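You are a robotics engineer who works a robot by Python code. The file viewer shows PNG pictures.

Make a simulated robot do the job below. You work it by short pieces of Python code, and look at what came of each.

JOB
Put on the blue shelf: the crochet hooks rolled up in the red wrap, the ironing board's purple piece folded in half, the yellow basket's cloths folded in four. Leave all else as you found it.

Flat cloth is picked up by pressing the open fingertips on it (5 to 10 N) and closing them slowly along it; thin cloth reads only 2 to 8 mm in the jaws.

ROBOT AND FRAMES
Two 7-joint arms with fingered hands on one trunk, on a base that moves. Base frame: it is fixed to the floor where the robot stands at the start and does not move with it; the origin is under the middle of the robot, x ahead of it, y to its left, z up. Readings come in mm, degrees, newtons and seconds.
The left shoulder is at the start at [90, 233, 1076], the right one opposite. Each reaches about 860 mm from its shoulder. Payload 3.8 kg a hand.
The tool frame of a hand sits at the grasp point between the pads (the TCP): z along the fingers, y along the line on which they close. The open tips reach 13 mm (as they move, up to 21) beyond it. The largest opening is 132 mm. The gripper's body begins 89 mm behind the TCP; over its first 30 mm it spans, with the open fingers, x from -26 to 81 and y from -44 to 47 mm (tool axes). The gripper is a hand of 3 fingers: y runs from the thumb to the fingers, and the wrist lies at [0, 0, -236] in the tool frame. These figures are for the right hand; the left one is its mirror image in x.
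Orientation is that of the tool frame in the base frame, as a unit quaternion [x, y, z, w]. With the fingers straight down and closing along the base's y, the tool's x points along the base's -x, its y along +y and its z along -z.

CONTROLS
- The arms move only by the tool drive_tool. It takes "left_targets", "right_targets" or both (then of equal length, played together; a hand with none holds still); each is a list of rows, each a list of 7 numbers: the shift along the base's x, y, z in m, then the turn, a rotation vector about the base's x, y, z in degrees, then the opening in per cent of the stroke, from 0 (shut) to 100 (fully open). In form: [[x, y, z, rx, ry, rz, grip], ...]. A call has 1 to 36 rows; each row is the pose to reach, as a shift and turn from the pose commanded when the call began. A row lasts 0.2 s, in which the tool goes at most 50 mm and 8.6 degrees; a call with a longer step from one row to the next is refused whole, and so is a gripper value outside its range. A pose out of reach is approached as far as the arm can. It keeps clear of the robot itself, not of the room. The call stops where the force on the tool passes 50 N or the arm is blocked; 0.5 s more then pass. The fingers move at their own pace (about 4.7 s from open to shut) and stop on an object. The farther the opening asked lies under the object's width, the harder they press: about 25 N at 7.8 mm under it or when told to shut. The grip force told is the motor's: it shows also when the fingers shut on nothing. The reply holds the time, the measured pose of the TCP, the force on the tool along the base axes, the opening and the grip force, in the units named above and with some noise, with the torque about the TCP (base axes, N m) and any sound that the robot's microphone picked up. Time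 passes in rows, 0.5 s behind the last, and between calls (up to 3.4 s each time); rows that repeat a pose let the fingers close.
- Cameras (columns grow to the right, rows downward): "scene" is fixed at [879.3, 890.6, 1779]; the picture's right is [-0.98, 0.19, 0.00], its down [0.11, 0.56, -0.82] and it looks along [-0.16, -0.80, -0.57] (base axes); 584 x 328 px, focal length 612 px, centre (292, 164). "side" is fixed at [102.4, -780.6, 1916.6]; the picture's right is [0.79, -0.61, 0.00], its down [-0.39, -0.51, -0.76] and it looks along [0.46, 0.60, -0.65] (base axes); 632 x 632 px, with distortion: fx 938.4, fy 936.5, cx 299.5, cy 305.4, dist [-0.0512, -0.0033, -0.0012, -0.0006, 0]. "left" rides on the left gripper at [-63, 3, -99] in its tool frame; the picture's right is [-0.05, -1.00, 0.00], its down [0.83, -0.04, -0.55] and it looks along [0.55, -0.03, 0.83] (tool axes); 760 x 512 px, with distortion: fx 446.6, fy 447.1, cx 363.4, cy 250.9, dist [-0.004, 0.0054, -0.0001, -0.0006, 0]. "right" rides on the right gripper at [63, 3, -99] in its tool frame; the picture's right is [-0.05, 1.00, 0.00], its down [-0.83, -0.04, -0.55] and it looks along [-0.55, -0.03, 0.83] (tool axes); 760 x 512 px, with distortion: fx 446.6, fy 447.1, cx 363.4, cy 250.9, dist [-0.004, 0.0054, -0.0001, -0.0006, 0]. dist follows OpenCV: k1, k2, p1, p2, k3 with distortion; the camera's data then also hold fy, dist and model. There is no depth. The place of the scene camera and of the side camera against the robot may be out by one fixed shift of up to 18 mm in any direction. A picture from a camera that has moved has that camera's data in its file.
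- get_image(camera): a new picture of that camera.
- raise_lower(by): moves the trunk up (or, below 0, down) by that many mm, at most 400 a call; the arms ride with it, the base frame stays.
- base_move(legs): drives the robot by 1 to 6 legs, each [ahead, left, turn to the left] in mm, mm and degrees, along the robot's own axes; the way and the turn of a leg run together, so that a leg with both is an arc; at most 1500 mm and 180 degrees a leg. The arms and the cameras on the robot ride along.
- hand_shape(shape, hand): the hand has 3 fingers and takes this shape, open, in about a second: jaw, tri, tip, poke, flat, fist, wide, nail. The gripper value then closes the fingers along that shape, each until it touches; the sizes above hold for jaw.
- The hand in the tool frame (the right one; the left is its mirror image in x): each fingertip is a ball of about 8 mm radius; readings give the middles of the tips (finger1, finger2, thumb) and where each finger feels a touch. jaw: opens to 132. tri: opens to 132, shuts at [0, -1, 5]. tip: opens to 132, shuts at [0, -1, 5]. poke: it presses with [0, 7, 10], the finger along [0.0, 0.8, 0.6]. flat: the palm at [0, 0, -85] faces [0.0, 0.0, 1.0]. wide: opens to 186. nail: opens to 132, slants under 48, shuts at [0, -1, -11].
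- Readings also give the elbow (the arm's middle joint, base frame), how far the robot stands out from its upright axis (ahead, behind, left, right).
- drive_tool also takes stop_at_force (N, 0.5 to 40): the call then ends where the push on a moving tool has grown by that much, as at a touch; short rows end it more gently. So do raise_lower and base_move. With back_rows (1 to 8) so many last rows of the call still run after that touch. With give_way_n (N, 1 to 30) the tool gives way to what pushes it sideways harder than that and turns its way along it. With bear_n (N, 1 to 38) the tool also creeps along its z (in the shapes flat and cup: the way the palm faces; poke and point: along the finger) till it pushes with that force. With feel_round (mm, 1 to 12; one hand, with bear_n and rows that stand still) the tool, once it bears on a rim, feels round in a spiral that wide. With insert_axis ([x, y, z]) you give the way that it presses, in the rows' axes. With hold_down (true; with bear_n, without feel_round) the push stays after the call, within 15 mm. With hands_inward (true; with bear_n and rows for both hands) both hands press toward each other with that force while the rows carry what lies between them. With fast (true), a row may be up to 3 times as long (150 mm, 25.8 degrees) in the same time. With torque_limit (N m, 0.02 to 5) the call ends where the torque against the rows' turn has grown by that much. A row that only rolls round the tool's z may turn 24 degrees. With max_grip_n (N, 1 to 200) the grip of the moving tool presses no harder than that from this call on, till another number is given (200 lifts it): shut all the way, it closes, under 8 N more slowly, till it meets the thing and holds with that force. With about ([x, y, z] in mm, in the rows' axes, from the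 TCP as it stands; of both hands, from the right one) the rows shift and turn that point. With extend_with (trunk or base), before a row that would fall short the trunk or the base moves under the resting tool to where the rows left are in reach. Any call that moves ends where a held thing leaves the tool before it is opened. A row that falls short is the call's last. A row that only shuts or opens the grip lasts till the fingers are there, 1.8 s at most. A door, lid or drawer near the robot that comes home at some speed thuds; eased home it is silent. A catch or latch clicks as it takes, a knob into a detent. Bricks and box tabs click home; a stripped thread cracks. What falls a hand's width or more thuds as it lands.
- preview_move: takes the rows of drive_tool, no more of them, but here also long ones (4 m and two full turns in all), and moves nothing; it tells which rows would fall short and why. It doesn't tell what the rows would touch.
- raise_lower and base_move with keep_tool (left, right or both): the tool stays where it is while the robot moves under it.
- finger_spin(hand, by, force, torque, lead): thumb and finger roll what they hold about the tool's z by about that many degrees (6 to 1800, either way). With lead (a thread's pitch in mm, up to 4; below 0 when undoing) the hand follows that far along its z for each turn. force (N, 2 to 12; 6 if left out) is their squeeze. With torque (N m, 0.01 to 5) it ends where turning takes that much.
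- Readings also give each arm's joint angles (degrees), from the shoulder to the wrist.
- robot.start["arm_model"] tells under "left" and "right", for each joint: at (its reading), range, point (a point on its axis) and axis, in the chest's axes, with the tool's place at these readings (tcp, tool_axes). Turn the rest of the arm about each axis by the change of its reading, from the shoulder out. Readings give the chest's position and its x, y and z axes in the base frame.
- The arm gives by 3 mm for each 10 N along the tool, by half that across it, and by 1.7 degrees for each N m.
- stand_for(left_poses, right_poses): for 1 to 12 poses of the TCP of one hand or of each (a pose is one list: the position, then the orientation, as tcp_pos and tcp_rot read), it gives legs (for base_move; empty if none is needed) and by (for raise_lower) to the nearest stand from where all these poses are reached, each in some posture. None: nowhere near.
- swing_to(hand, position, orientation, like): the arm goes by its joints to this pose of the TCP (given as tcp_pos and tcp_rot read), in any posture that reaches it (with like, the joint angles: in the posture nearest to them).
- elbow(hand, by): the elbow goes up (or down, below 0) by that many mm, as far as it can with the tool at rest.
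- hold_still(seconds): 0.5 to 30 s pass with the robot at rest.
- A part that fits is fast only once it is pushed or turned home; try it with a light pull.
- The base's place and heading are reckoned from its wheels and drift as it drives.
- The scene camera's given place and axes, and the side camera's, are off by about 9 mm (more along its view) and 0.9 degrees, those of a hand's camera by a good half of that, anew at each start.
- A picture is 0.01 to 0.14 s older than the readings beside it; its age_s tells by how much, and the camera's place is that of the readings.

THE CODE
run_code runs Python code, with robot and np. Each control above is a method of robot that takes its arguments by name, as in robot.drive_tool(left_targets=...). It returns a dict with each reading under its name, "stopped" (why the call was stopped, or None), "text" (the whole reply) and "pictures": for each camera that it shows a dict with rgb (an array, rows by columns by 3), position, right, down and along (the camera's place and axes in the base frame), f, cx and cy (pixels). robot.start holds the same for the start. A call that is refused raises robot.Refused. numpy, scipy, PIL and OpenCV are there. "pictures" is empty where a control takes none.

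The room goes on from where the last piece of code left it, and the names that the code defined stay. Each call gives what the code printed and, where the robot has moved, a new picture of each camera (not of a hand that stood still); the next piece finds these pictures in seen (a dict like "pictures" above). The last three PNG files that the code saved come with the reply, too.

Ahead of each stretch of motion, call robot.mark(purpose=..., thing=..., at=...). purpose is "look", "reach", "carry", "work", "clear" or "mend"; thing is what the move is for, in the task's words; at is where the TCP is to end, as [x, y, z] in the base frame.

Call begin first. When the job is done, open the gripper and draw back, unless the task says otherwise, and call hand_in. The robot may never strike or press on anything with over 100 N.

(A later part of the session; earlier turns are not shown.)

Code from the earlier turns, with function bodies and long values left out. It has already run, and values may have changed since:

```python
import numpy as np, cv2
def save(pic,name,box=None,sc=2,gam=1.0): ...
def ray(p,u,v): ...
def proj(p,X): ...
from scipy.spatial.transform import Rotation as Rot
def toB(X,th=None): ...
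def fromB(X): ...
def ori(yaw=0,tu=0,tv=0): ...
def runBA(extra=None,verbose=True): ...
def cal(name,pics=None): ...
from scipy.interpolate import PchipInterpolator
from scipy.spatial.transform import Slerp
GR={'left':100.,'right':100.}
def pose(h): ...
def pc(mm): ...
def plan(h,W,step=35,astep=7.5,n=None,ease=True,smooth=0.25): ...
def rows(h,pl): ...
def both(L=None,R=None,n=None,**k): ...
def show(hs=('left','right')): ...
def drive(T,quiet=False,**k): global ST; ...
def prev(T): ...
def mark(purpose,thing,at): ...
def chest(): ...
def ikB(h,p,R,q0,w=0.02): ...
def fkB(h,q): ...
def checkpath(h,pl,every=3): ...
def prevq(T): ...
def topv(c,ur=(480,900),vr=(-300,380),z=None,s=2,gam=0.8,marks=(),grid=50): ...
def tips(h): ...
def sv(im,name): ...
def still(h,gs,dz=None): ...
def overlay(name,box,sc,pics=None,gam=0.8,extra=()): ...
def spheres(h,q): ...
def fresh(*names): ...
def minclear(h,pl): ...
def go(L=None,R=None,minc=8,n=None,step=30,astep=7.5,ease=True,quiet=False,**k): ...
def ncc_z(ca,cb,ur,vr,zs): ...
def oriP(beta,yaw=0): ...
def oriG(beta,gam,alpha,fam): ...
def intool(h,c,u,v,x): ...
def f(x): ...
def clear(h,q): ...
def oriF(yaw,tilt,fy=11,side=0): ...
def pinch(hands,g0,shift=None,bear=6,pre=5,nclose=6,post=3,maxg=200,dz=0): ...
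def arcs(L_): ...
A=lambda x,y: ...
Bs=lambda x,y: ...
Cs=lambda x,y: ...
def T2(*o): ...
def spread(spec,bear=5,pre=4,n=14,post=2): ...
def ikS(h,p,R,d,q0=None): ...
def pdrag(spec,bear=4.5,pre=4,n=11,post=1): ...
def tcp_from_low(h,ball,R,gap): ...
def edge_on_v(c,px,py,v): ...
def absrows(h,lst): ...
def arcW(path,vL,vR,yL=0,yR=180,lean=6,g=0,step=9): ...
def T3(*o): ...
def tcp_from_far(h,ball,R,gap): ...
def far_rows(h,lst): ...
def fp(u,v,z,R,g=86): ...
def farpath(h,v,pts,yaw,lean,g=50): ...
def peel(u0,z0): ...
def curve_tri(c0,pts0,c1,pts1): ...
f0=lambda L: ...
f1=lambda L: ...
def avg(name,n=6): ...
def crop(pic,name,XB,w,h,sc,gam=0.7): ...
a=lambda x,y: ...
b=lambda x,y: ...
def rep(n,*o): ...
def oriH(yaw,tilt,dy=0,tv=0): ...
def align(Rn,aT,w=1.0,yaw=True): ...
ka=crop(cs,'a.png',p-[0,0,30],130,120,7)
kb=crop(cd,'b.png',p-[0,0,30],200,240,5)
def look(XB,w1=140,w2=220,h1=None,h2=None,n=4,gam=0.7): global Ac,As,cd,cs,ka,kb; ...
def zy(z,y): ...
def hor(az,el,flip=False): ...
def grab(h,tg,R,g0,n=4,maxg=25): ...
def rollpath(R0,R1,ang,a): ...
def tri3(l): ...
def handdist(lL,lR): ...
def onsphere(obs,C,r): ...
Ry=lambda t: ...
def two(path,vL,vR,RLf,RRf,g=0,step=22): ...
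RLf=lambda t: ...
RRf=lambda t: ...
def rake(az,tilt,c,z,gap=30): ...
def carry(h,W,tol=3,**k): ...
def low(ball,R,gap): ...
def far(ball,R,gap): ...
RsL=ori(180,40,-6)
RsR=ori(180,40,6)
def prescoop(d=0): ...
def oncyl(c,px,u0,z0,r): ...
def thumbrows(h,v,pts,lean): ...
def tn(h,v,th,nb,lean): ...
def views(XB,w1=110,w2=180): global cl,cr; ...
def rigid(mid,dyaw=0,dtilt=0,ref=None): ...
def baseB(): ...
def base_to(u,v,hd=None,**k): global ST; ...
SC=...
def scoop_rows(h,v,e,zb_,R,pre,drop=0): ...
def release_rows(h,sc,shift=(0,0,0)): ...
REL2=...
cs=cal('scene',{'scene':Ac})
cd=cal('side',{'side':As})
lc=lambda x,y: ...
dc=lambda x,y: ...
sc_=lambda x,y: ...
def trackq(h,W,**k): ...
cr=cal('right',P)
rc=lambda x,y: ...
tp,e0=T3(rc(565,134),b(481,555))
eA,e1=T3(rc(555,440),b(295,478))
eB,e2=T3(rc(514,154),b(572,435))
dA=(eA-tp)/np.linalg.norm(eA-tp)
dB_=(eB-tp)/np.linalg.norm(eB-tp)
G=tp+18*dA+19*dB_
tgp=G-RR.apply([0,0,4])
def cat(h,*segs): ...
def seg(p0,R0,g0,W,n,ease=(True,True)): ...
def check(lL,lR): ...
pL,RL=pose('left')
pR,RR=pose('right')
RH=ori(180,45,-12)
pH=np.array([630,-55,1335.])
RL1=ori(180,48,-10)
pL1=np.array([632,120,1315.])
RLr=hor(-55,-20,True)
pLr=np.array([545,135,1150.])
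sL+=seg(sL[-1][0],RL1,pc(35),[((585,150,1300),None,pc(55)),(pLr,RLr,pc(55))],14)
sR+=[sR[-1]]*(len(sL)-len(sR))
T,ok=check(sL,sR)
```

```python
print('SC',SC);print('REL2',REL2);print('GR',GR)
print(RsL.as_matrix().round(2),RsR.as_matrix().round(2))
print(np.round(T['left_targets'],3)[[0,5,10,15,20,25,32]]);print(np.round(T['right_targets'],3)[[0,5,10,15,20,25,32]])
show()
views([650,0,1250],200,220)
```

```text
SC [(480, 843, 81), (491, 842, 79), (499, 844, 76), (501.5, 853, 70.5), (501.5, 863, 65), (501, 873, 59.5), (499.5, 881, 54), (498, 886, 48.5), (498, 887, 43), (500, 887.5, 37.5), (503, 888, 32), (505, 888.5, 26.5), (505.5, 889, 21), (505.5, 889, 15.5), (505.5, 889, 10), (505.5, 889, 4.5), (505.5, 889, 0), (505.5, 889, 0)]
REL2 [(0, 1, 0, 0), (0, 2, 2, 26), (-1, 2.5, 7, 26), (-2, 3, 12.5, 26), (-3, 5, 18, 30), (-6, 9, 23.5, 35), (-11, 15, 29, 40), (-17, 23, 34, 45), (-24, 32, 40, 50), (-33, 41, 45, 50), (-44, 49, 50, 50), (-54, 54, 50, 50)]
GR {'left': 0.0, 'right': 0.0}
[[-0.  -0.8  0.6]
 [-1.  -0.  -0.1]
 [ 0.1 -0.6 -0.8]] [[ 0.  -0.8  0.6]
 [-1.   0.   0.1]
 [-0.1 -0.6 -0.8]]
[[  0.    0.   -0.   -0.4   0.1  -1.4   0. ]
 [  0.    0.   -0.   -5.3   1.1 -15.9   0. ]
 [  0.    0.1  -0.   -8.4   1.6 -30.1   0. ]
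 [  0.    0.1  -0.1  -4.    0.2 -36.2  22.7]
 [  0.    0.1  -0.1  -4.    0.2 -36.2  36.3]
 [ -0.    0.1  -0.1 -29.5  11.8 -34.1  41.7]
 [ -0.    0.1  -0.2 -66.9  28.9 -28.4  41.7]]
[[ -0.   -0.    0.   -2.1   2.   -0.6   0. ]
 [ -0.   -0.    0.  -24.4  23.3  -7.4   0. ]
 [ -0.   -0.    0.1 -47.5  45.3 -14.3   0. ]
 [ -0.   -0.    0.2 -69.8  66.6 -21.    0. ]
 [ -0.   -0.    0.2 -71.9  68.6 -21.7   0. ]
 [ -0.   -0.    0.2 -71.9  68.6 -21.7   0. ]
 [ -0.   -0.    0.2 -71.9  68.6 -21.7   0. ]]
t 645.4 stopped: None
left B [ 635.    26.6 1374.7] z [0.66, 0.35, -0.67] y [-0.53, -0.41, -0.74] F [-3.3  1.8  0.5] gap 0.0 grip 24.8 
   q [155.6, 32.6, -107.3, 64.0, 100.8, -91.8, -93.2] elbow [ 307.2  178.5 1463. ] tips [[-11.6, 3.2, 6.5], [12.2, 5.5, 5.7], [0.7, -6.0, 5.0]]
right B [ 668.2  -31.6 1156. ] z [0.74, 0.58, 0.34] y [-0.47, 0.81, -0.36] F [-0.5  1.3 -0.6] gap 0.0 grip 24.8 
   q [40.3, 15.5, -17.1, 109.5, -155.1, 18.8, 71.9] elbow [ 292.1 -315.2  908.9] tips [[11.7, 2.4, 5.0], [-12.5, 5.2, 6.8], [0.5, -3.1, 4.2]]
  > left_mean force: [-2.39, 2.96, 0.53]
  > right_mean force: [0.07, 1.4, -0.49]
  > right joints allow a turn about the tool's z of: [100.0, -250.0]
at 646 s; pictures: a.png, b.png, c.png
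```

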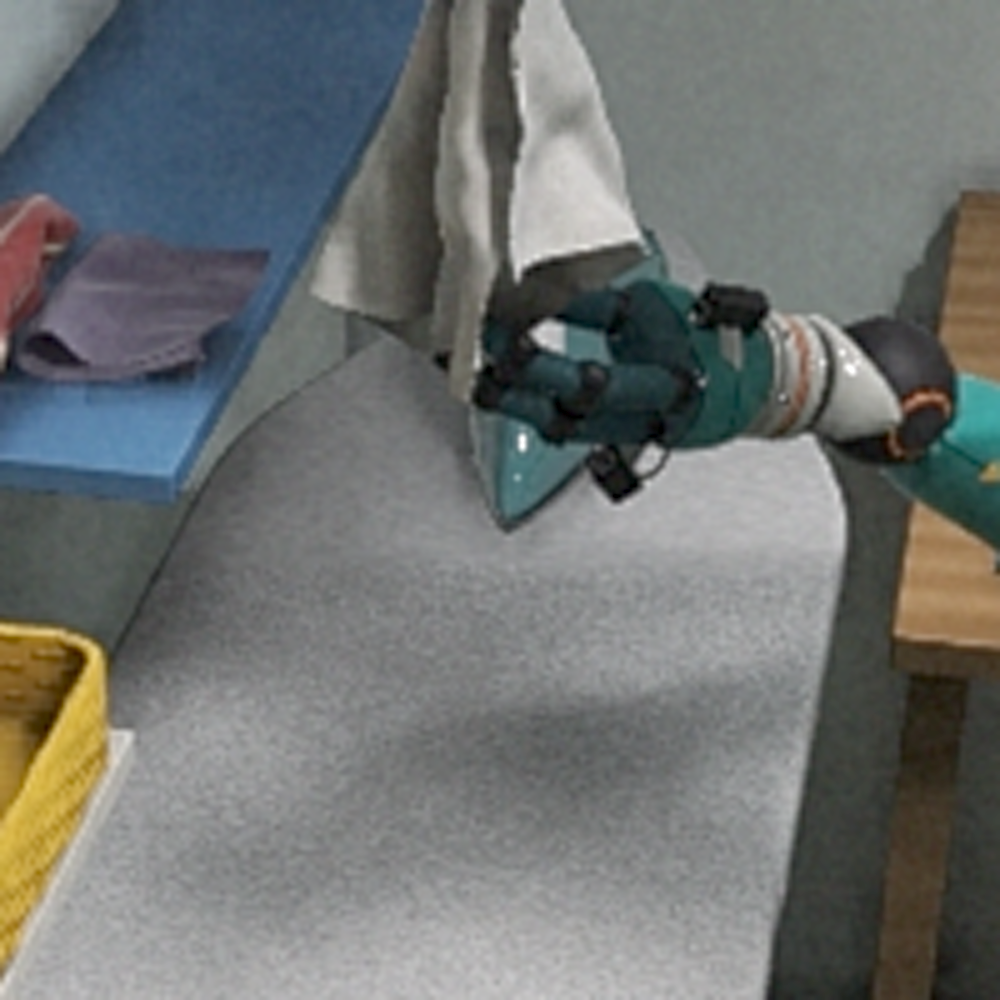

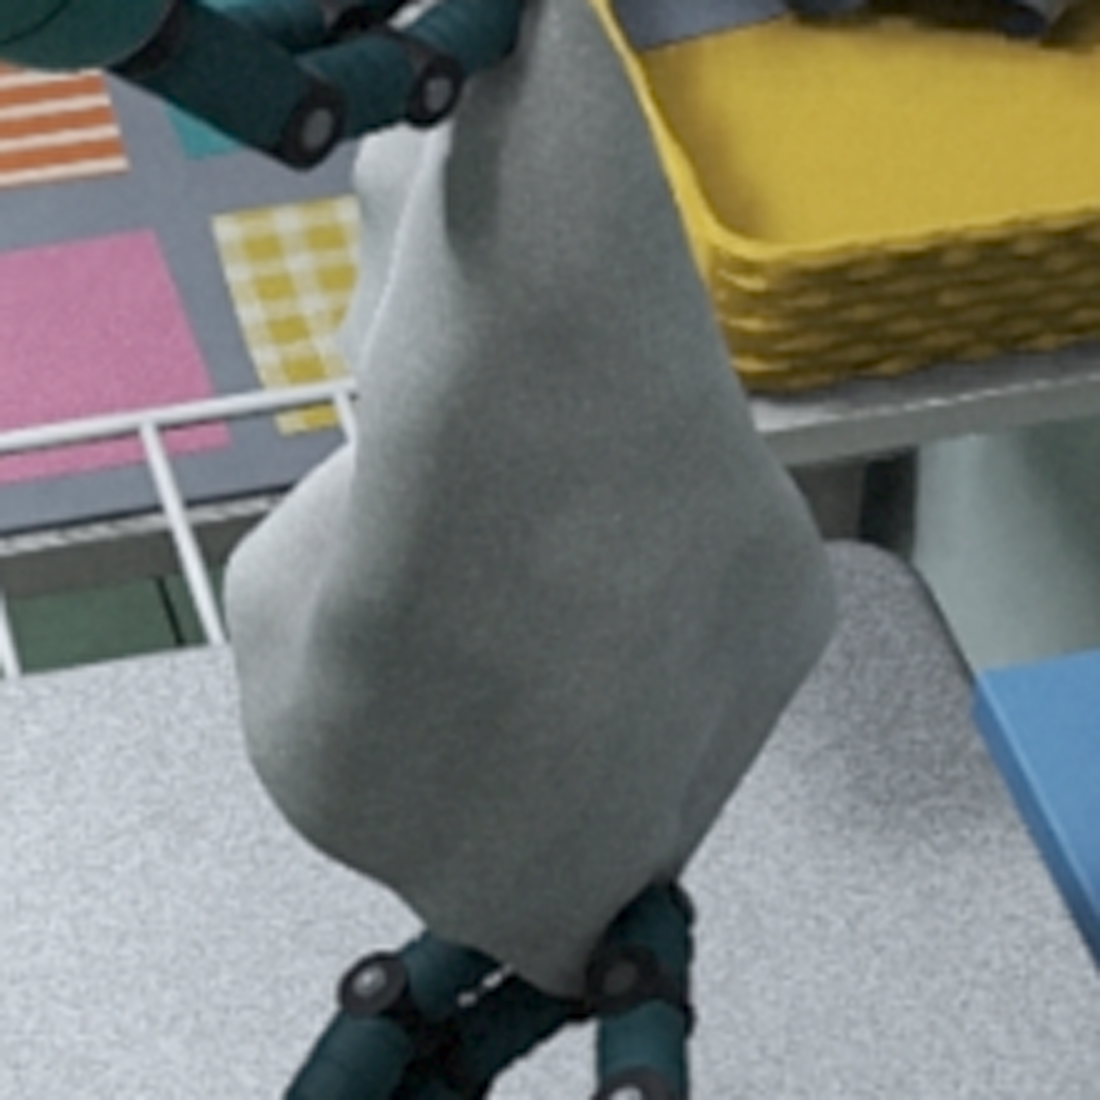

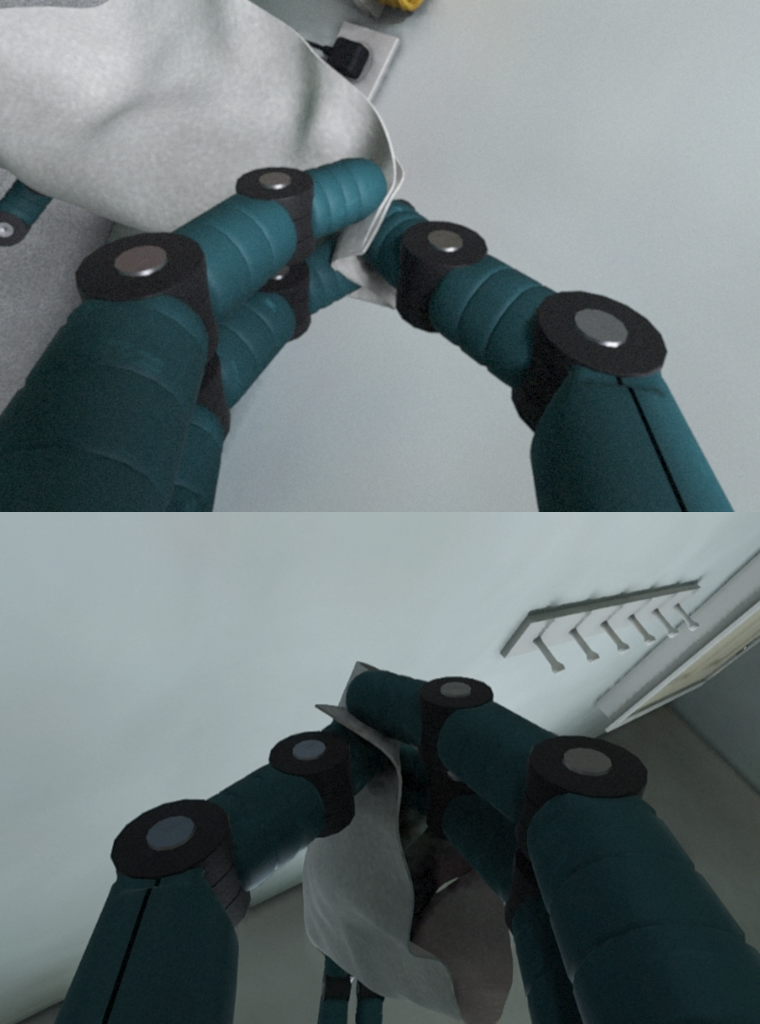

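```python
print(robot.preview_move(**T)['text'][:300])
mark('work','light grey cloth',[630,-55,1335])
r=drive(T)
views([630,-20,1200],220,260)
```

```text
every row is in reach
left fingertips at the last pose, as now bent (base frame): [[550.0, -98.0, 1137.0], [550.0, -106.0, 1160.0], [560.0, -99.0, 1149.0]]
right fingertips at the last pose, as now bent (base frame): [[551.0, -316.0, 1332.0], [560.0, -295.0, 1323.0], [559.0, -306.0, 1334.0]]
t 653.1 stopped: None
left B [ 544.7  135.6 1150.1] z [0.54, -0.77, -0.34] y [-0.82, -0.57, 0.0] F [-2.3  2.2  1.1] gap 54.5 grip 0.0 
   q [108.0, 102.8, -96.5, 130.5, 143.0, -10.9, -132.2] elbow [ 198.8  513.2 1286. ] tips [[-11.6, 35.3, 5.4], [12.0, 35.5, 5.9], [0.3, -37.2, 3.5]]
right B [ 629.8  -55.3 1335.2] z [0.7, -0.19, -0.69] y [-0.71, -0.07, -0.7] F [-0.3  1.  -0.4] gap 0.0 grip 25.5 
   q [126.3, 34.1, -57.3, 77.4, -115.3, 111.4, 60.0] elbow [ 396.4 -266.  1359. ] tips [[12.0, 1.5, 5.4], [-12.5, 5.2, 6.8], [0.8, 0.1, 2.9]]
  > left joints allow a turn about the tool's z of: [50.0, -320.0]
  > right joints allow a turn about the tool's z of: [110.0, -230.0]
at 654 s; pictures: scene, right, left, side, a.png, b.png, c.png
```

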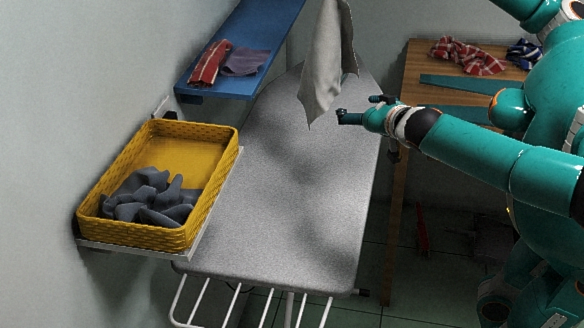

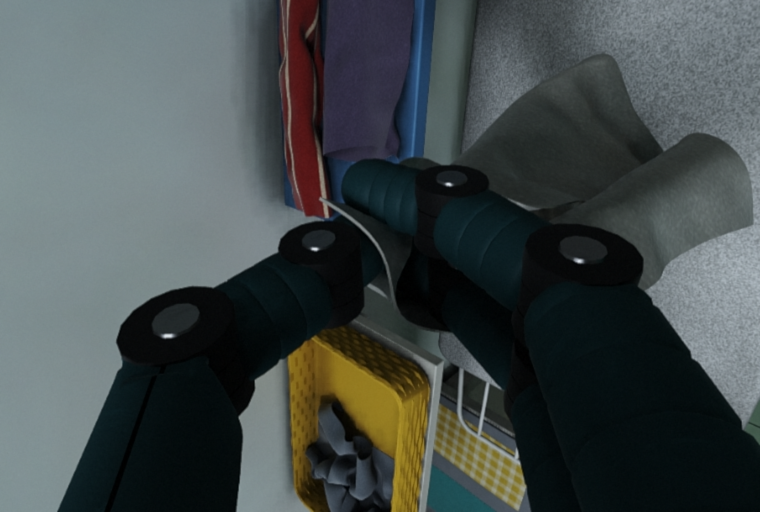

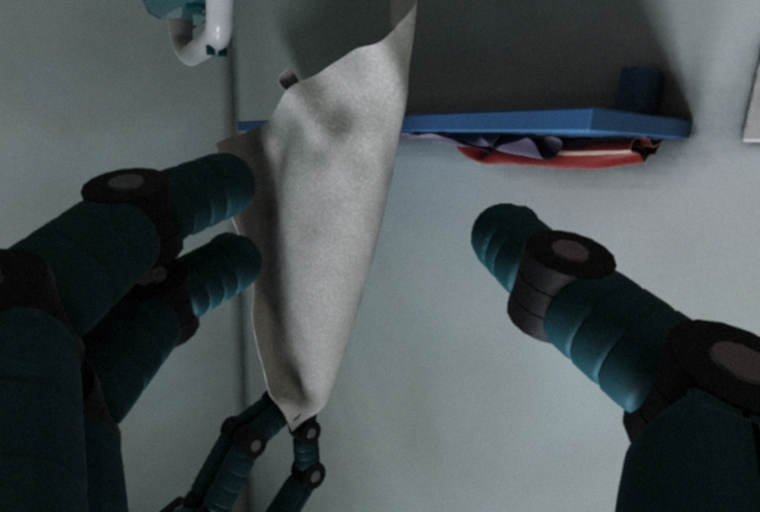

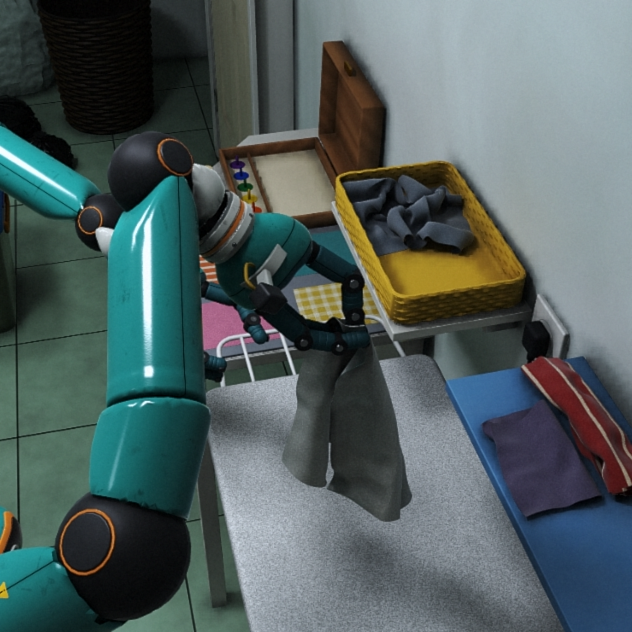

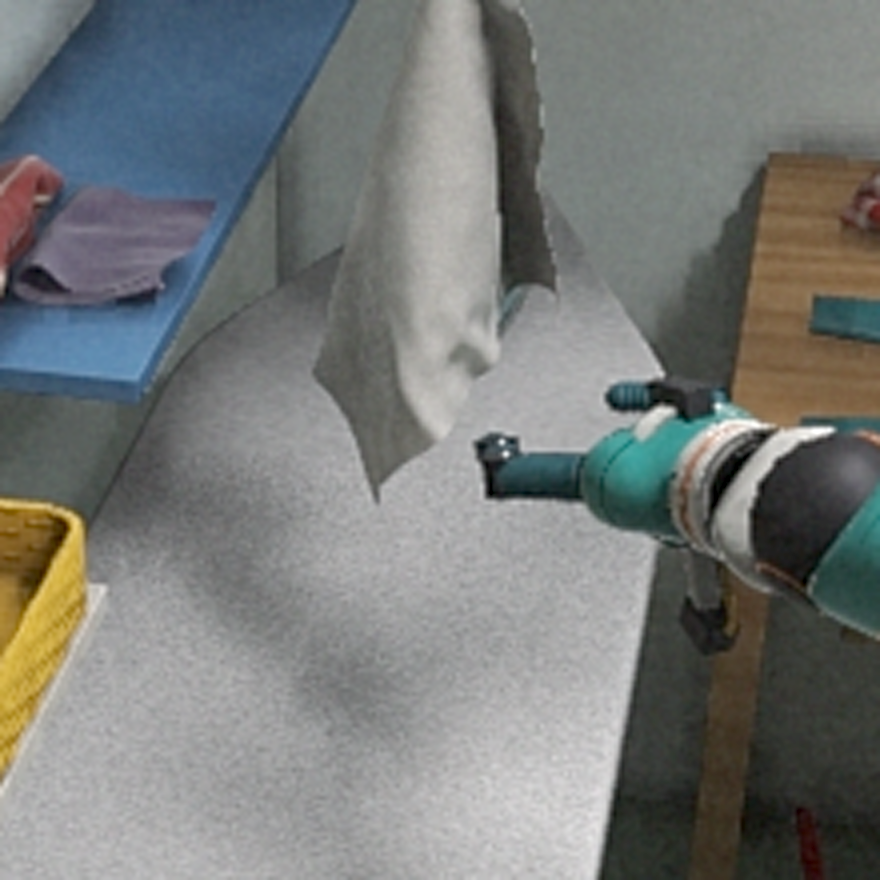

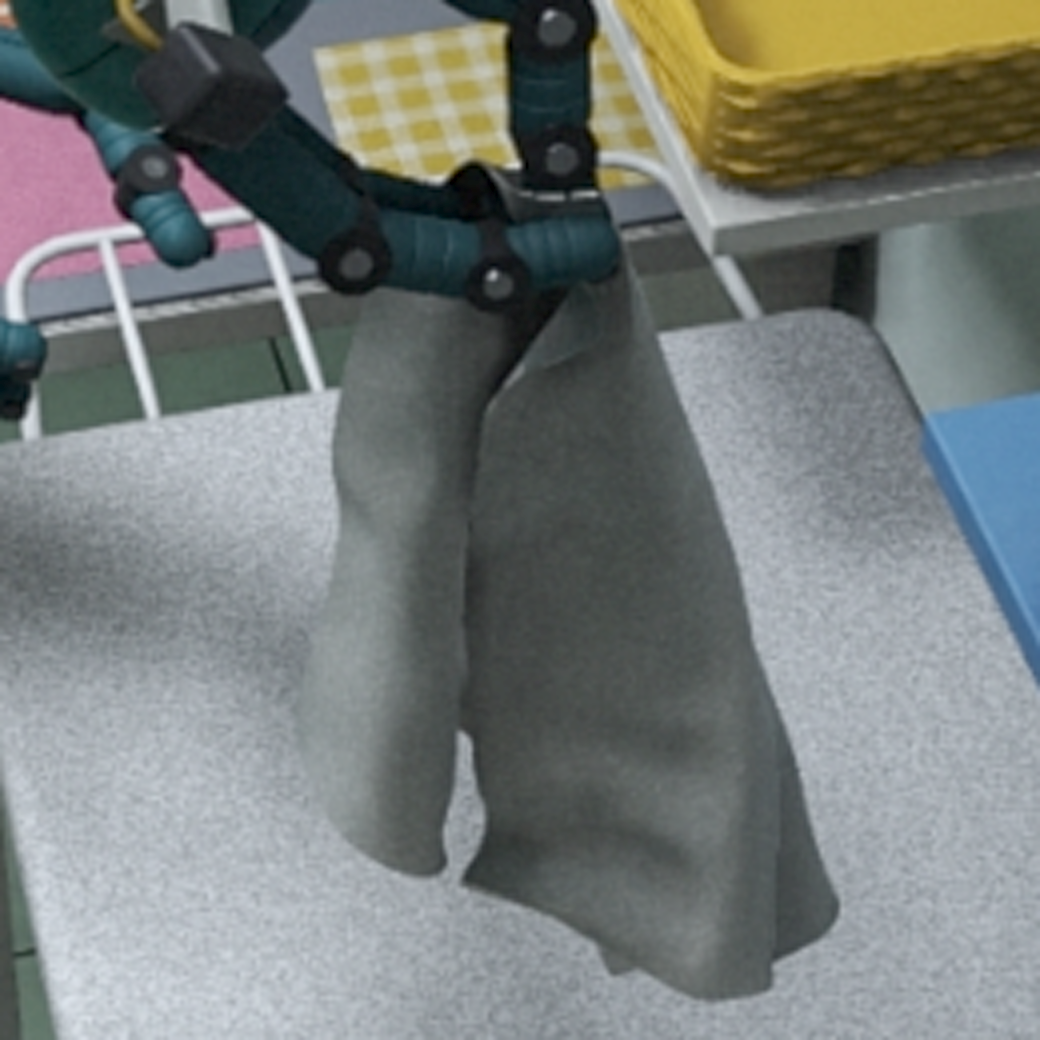

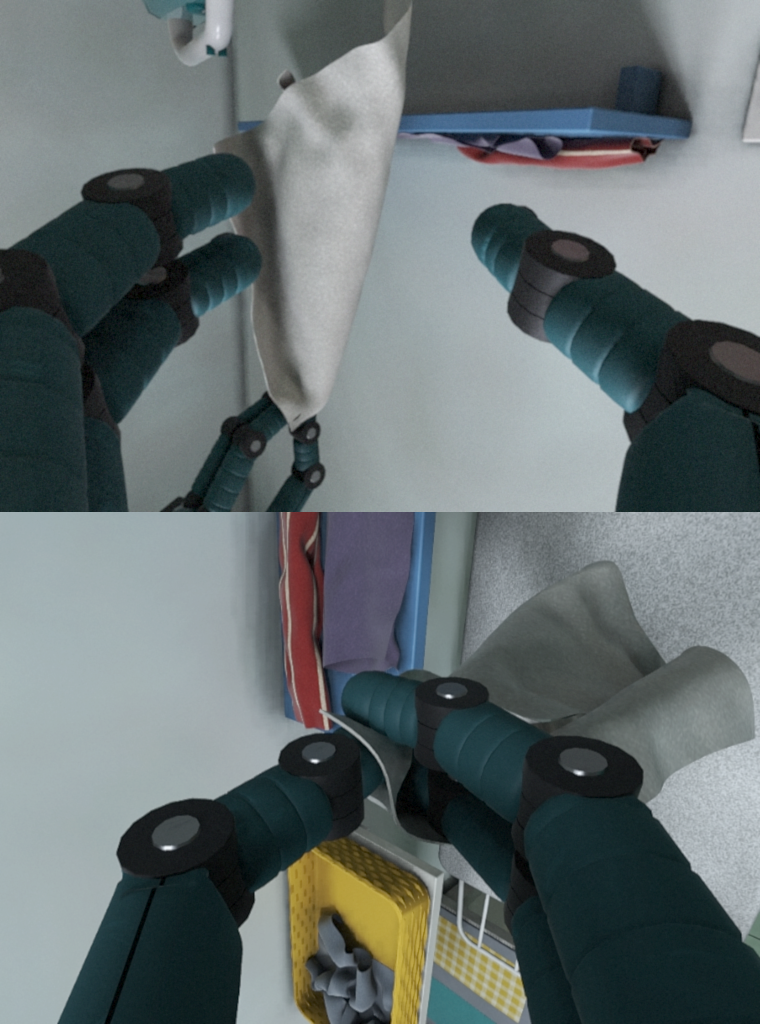

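```python
look([640,-40,1170],w1=130,w2=220,h1=170,h2=240,n=5)
PL=avg('left',4);cl=cal('left',{'left':PL});PR=avg('right',4);cr=cal('right',{'right':PR})
save(PL,'c.png',box=(150,0,470,460),sc=2.6,gam=0.75)
print(toB(cs['position']),toB(cd['position']),toB(cl['position']),toB(cr['position']))
```

```text
[ 446.3 1179.2 1768. ] [ 426.  -665.8 1907.6] [ 476.7  227.3 1127.3] [ 554.9  -95.6 1413.6]
at 657 s; pictures: a.png, b.png, c.png
```

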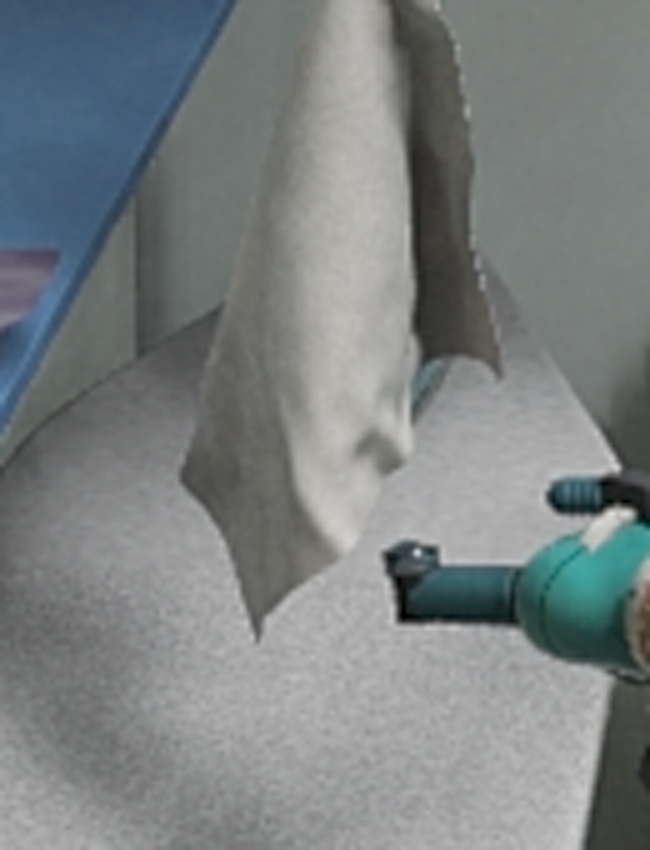

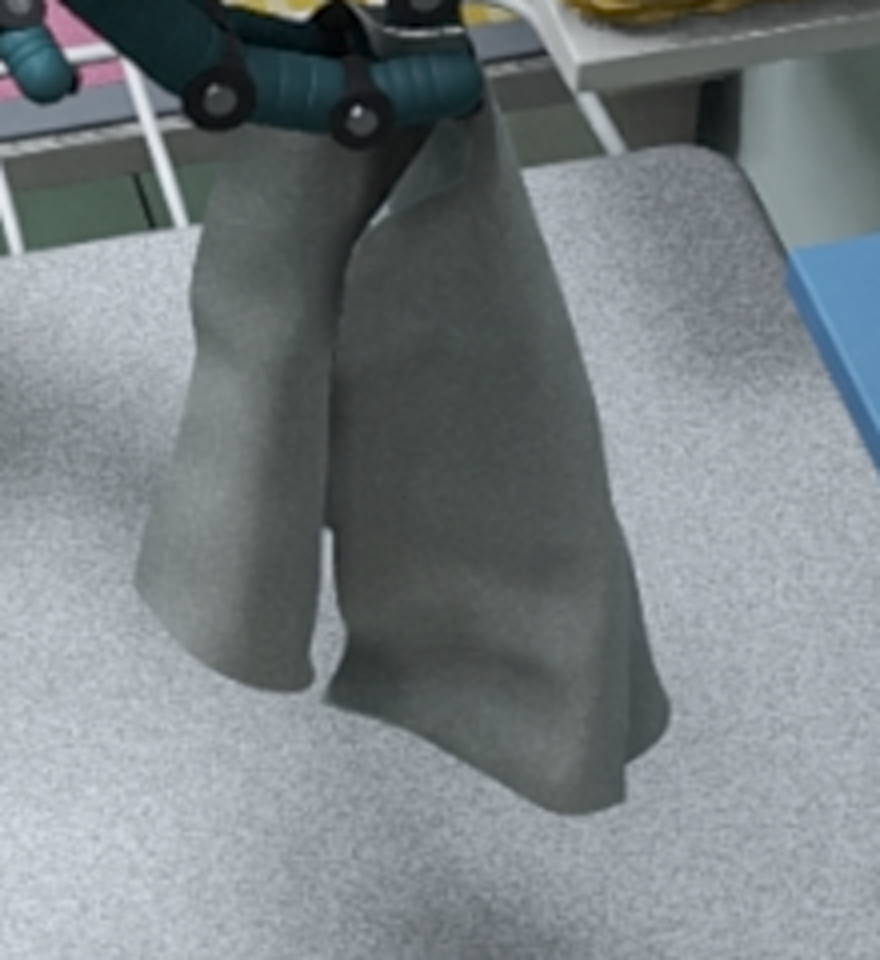

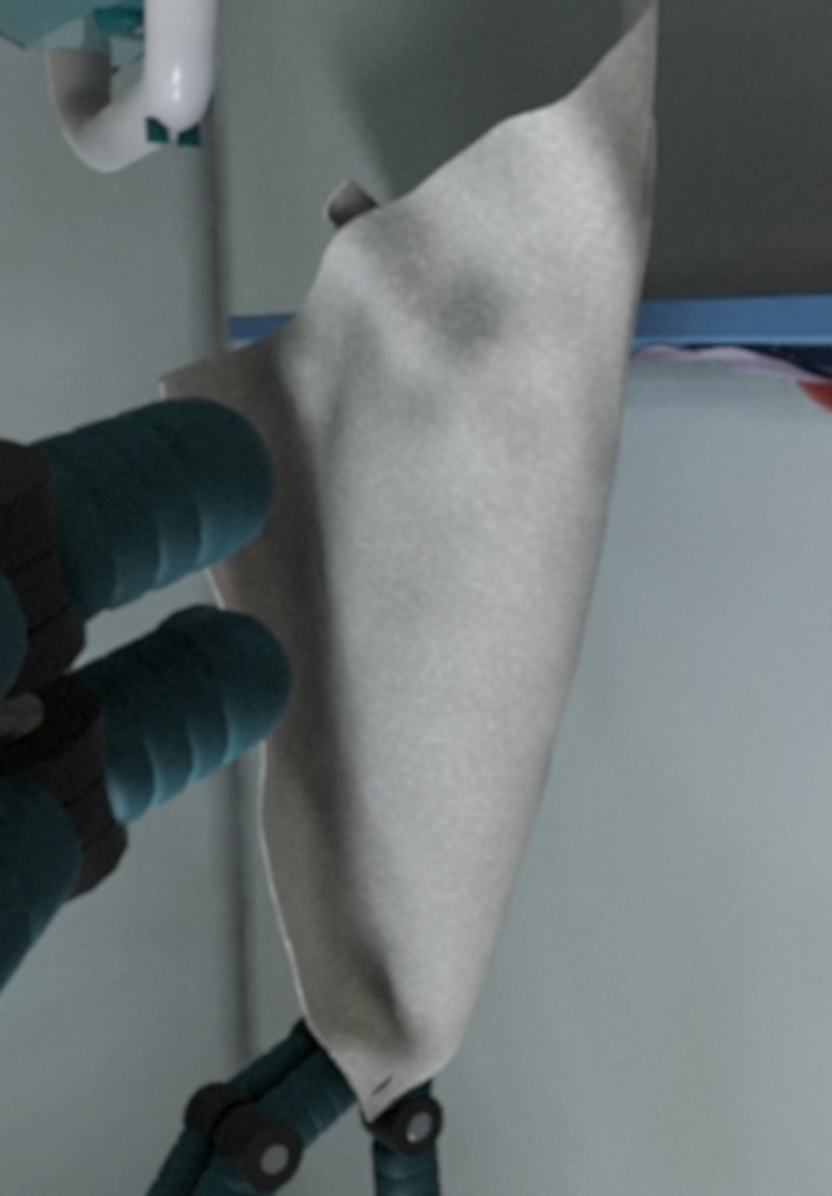

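```python
def L_(x,y,box=(150,0),sc=2.6): return (cl,box[0]+(x+.5)/sc-.5,box[1]+(y+.5)/sc-.5)
A1=T3(a(500,378),L_(162,383));print('A',A1, T3(a(500,378),b(135,585)),T3(b(135,585),L_(162,383)))
print('B',T3(b(327,700),L_(347,182)))
def pb(X):
    uv=proj(cd,fromB(X))[0];return uv
def tocrop(k,uv): return k
print(ka,kb)
for nm,c in(('scene',cs),('side',cd),('left',cl),('right',cr)): print(nm,proj(c,fromB(A1[0])).round(1))
```

```text
A (array([ 563.8,  -47.1, 1134.3]), [1.7, 1.7]) (array([ 560.2,  -32.5, 1142.6]), [0.7, 0.7]) (array([ 559.8,  -25.9, 1133.6]), [1.3, 1.3])
B (array([ 610.1,  -39.5, 1086.5]), [1.6, 1.6])
(259, 0, 5) (249, 318, 4)
scene [[358.3  75.9]]
side [[289.9 479.1]]
left [[209.2 148. ]]
right [[768.8 179.8]]
at 657 s; pictures: none, as the robot has not moved
```

```python
def dense(f,pts,n=60):
    pts=np.array(pts,float);s=np.r_[0,np.cumsum(np.linalg.norm(np.diff(pts,axis=0),axis=1))];t=np.linspace(0,s[-1],n)
    return [f(x,y) for x,y in zip(np.interp(t,s,pts[:,0]),np.interp(t,s,pts[:,1]))]
def match(obs,curve):
    out=[]
    for o in obs:
        rs=[T3(o,c) for c in curve];i=int(np.argmin([r[1][0] for r in rs]));out.append((rs[i][0],rs[i][1][0],i))
    for o in out: print(o)
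    return out
cb=dense(b,[(150,520),(135,585),(150,612),(180,645),(230,678),(290,692),(315,672)],120)
print('side edge: left x side');m1=match([L_(162,383),L_(200,365),L_(240,346),L_(275,333),L_(295,320)],cb)
print('side edge: scene x side');m2=match([a(500,378),a(485,362),a(465,356),a(440,358),a(420,366)],cb)
ca=dense(a,[(500,378),(490,330),(475,260),(470,200),(471,150),(462,80),(452,30),(438,0)],120)
print('edge A: left x scene');m3=match([L_(162,383),L_(210,575),L_(265,760),L_(265,850),L_(290,960)],ca)
for v in(-40,-20,0,20):
    o,r_=ray(*a(258,642));o=toB(o);r_=toB(r_);X=o+r_*(v-o[1])/r_[1];print(X.round(),np.linalg.norm(X-pose('right')[0]).round(),proj(cl,fromB(X)).round(),((proj(cd,fromB(X))[0]-kb[:2])*kb[2]).round())
```

```text
side edge: left x side
(array([ 562.2,  -35.2, 1133.6]), 0.6, 39)
(array([ 563.7,  -16.8, 1129.1]), 0.0, 21)
(array([ 567.9,   -5.3, 1125. ]), 0.0, 11)
(array([ 571.4,    4.3, 1122.3]), 0.0, 2)
(array([ 601.3,  -53.9, 1117.6]), 0.0, 115)
side edge: scene x side
(array([ 561.3,  -37.7, 1140. ]), 0.0, 36)
(array([ 570.1,  -55.3, 1138.1]), 0.0, 64)
(array([ 580.4,  -64.6, 1135.5]), 0.1, 86)
(array([ 592. ,  -67.8, 1131.7]), 0.1, 105)
(array([ 600. ,  -62.3, 1129.5]), 0.1, 117)
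edge A: left x scene
(array([ 563.8,  -47.1, 1134.3]), 1.7, 0)
(array([ 566.7,  -22.9, 1174.4]), 0.0, 18)
(array([ 573.5,  -10.4, 1215.1]), 0.0, 42)
(array([ 577.7,  -21.6, 1242. ]), 0.1, 64)
(array([ 577.8,   -7.9, 1264.8]), 0.0, 76)
[669. -40. 987.] 351.0 [[368. -83.]] [507. 881.]
[ 665.  -20. 1000.] 339.0 [[381. -72.]] [478. 803.]
[ 661.    0. 1013.] 329.0 [[397. -61.]] [450. 726.]
[ 658.   20. 1026.] 320.0 [[414. -48.]] [421. 650.]
at 657 s; pictures: none, as the robot has not moved
```

```python
cb2=dense(b,[(135,585),(148,520),(172,430),(196,345),(192,290),(205,220),(225,150)],120)
print('edge A: left x side');m3=match([L_(162,383),L_(185,480),L_(210,575),L_(265,760),L_(265,850),L_(290,960)],cb2)
print('edge A: scene x side');m4=match([a(500,378),a(490,330),a(475,260),a(470,200),a(471,150),a(462,80)],cb2)
tip=np.array([560,-27,1134.])
dA=np.array([6,-8,40.]);dA/=np.linalg.norm(dA);dB=np.array([10,-24,-5.]);dB/=np.linalg.norm(dB)
print(dA@dB,np.cross(dA,dB))
```

```text
edge A: left x side
(array([ 559.8,  -25.9, 1133.6]), 1.3, 0)
(array([ 563.2,  -27.5, 1153.7]), 0.2, 12)
(array([ 567.7,  -25.9, 1175. ]), 0.0, 29)
(array([ 578.4,  -22.8, 1219.6]), 0.2, 66)
(array([ 577.9,  -22.5, 1242.3]), 0.2, 83)
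(array([ 583.4,  -21.3, 1272.6]), 0.1, 109)
edge A: scene x side
(array([ 560.6,  -30.1, 1143.9]), 0.0, 3)
(array([ 565.9,  -26.9, 1168.2]), 0.1, 23)
(array([ 574. ,  -24.1, 1201.8]), 0.0, 51)
(array([ 577.6,  -24. , 1229. ]), 0.0, 72)
(array([ 578.4,  -24.2, 1251.3]), 0.0, 89)
(array([ 583.8,  -24.4, 1281.4]), 0.0, 114)
0.04763430948163196 [ 0.9  0.4 -0.1]
at 657 s; pictures: none, as the robot has not moved
```

```python
dA=np.array([0.19,0,0.98]);dA/=np.linalg.norm(dA);dB=np.array([0.36,-0.93,-0.09]);dB/=np.linalg.norm(dB)
tgp=tip+18*dA+19*dB
zdir=hor(-60,-12).apply([0,0,1]);nrm=np.cross(dA,dB)
RLg=zy(zdir,-nrm);print(tgp,RLg.as_matrix().round(2))
pre=tgp-zdir*58
print(trackq('left',[(pre,RLg,pc(36)),(tgp,RLg,pc(22))])[0][[0,-1]])
mark('reach','light grey cloth',tgp)
go(L=[(pre,RLg,pc(34))],step=25)
views([575,-30,1150],90,130)
```

```text
[ 570.3  -44.6 1150. ] [[ 0.2 -0.8  0.5]
 [-0.1 -0.5 -0.8]
 [ 1.   0.1 -0.2]]
[[ 110.  101.  -99.  131.  141.   -8. -129.]
 [ 119.   70. -108.  126.  149.   18. -123.]]
left clear (188, 'fing', 'basket', 0) ikerr 0.0
t 659.0 stopped: None
left B [ 542.     3.3 1162.5] z [0.49, -0.84, -0.21] y [-0.84, -0.53, 0.15] F [-2.3  2.4  1.1] gap 35.8 grip 0.0 
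   q [122.0, 81.3, -110.1, 133.0, 144.9, 13.7, -121.0] elbow [ 300.7  451.8 1321.1] tips [[-11.8, 26.0, 4.7], [11.7, 24.5, 4.8], [-0.1, -25.6, 4.7]]
  > left joints allow a turn about the tool's z of: [90.0, -310.0]
at 659 s; pictures: scene, left, side, a.png, b.png, c.png
```

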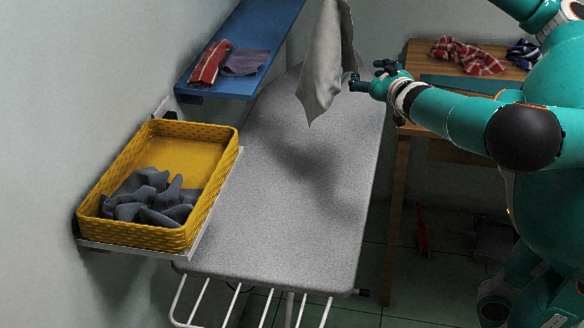

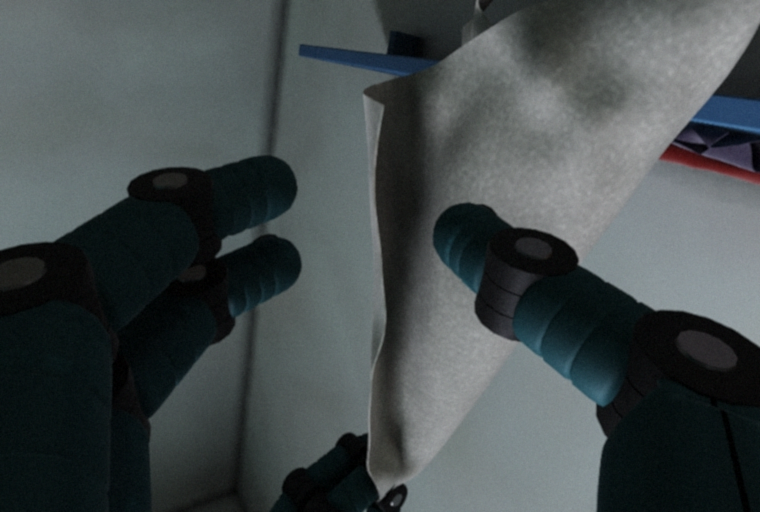

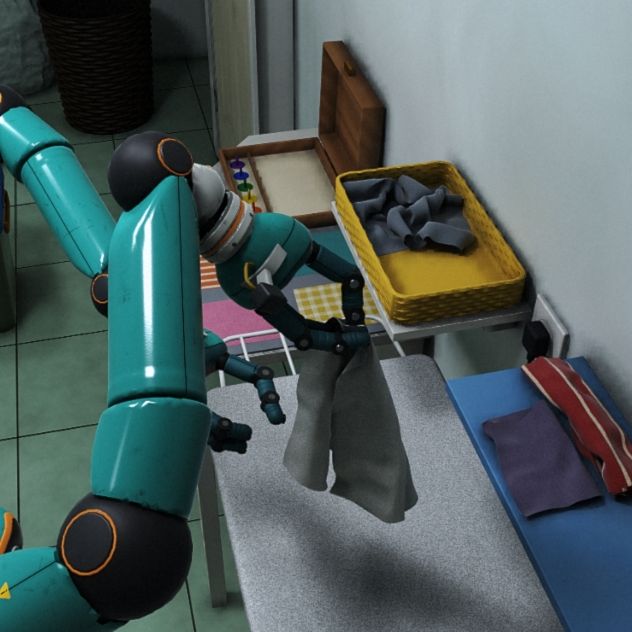

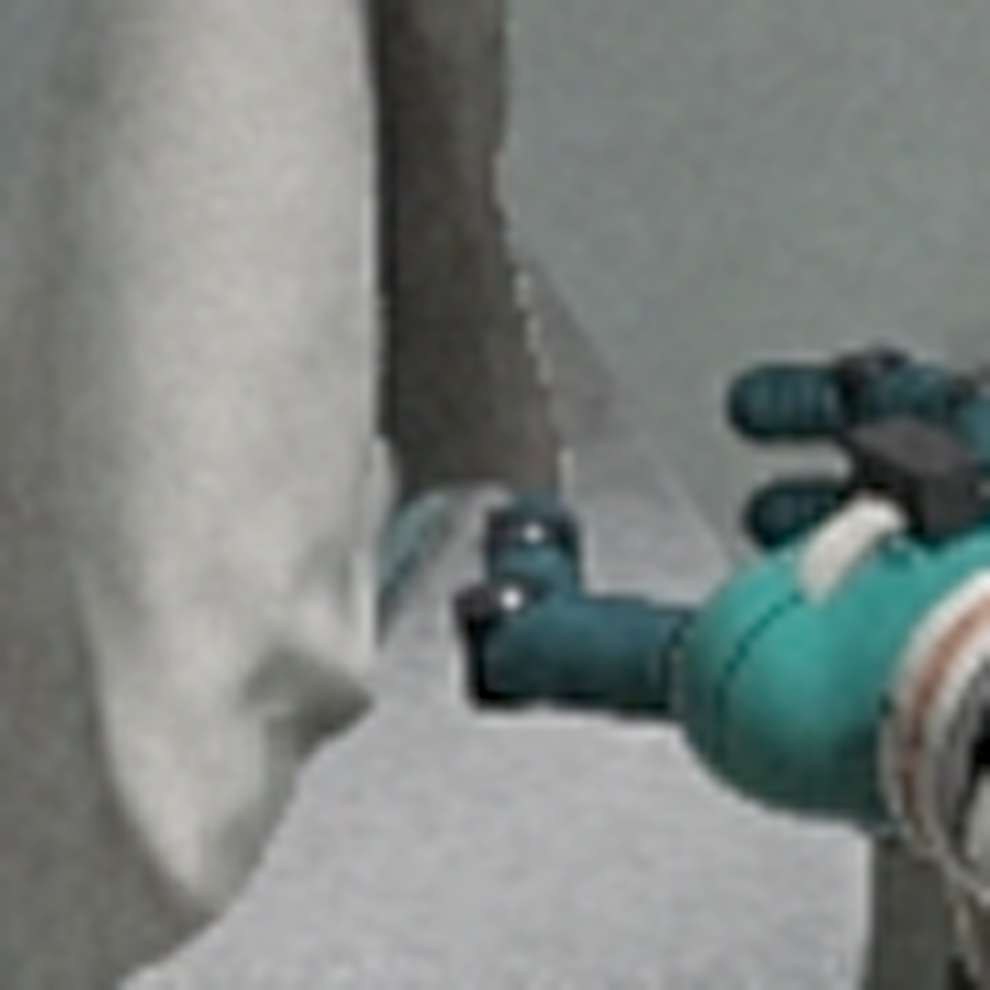

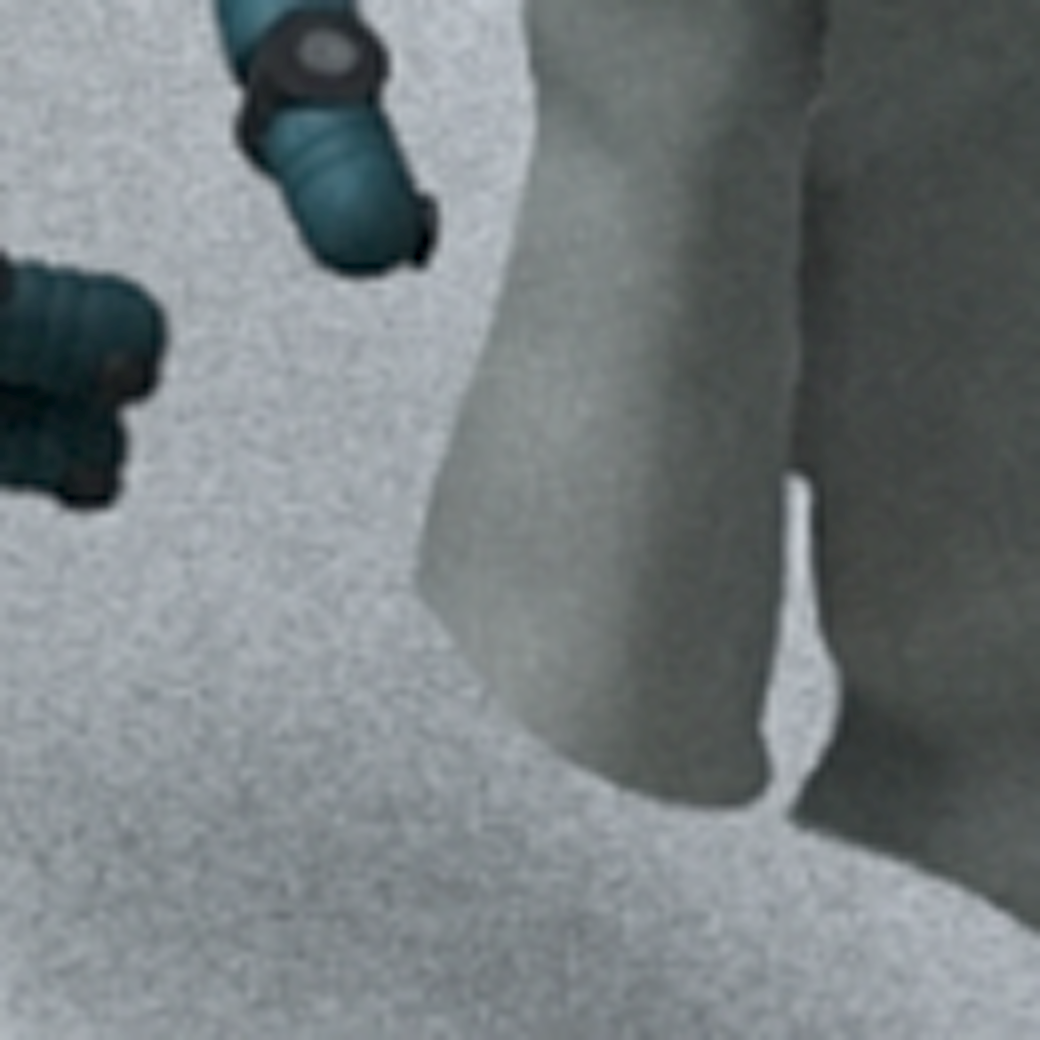

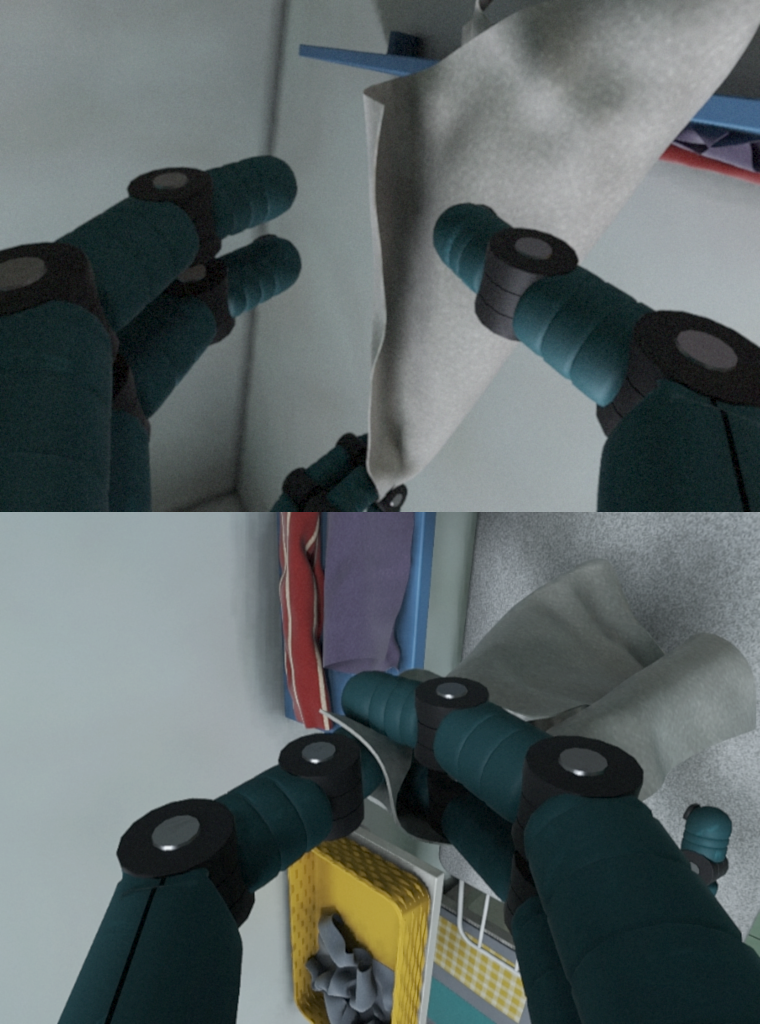

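```python
PL=avg('left',4);cl=cal('left',{'left':PL})
save(PL,'c.png',box=(310,50,470,230),sc=6,gam=0.7)
for px in((363,92),(384,105)):
    o=(cl,*px);X=T3(o,b(415,585));print(px,X,'tool',pose('left')[1].inv().apply(X[0]-pose('left')[0]).round(1))
    cb=dense(b,[(470,400),(435,490),(415,585),(470,665),(560,755),(640,797)],100);match([o],cb)
```

```text
(363, 92) (array([ 558.2,  -26.3, 1131.8]), [4.5, 4.5]) tool [-22.8  -2.5  39.5]
(array([ 572.8,  -54. , 1131. ]), 1.0, 80)
(384, 105) (array([ 561.1,  -23.5, 1132.4]), [0.9, 0.9]) tool [-21.8  -6.3  38.4]
(array([ 563.1,  -27.5, 1132.2]), 0.0, 44)
at 659 s; pictures: c.png
```

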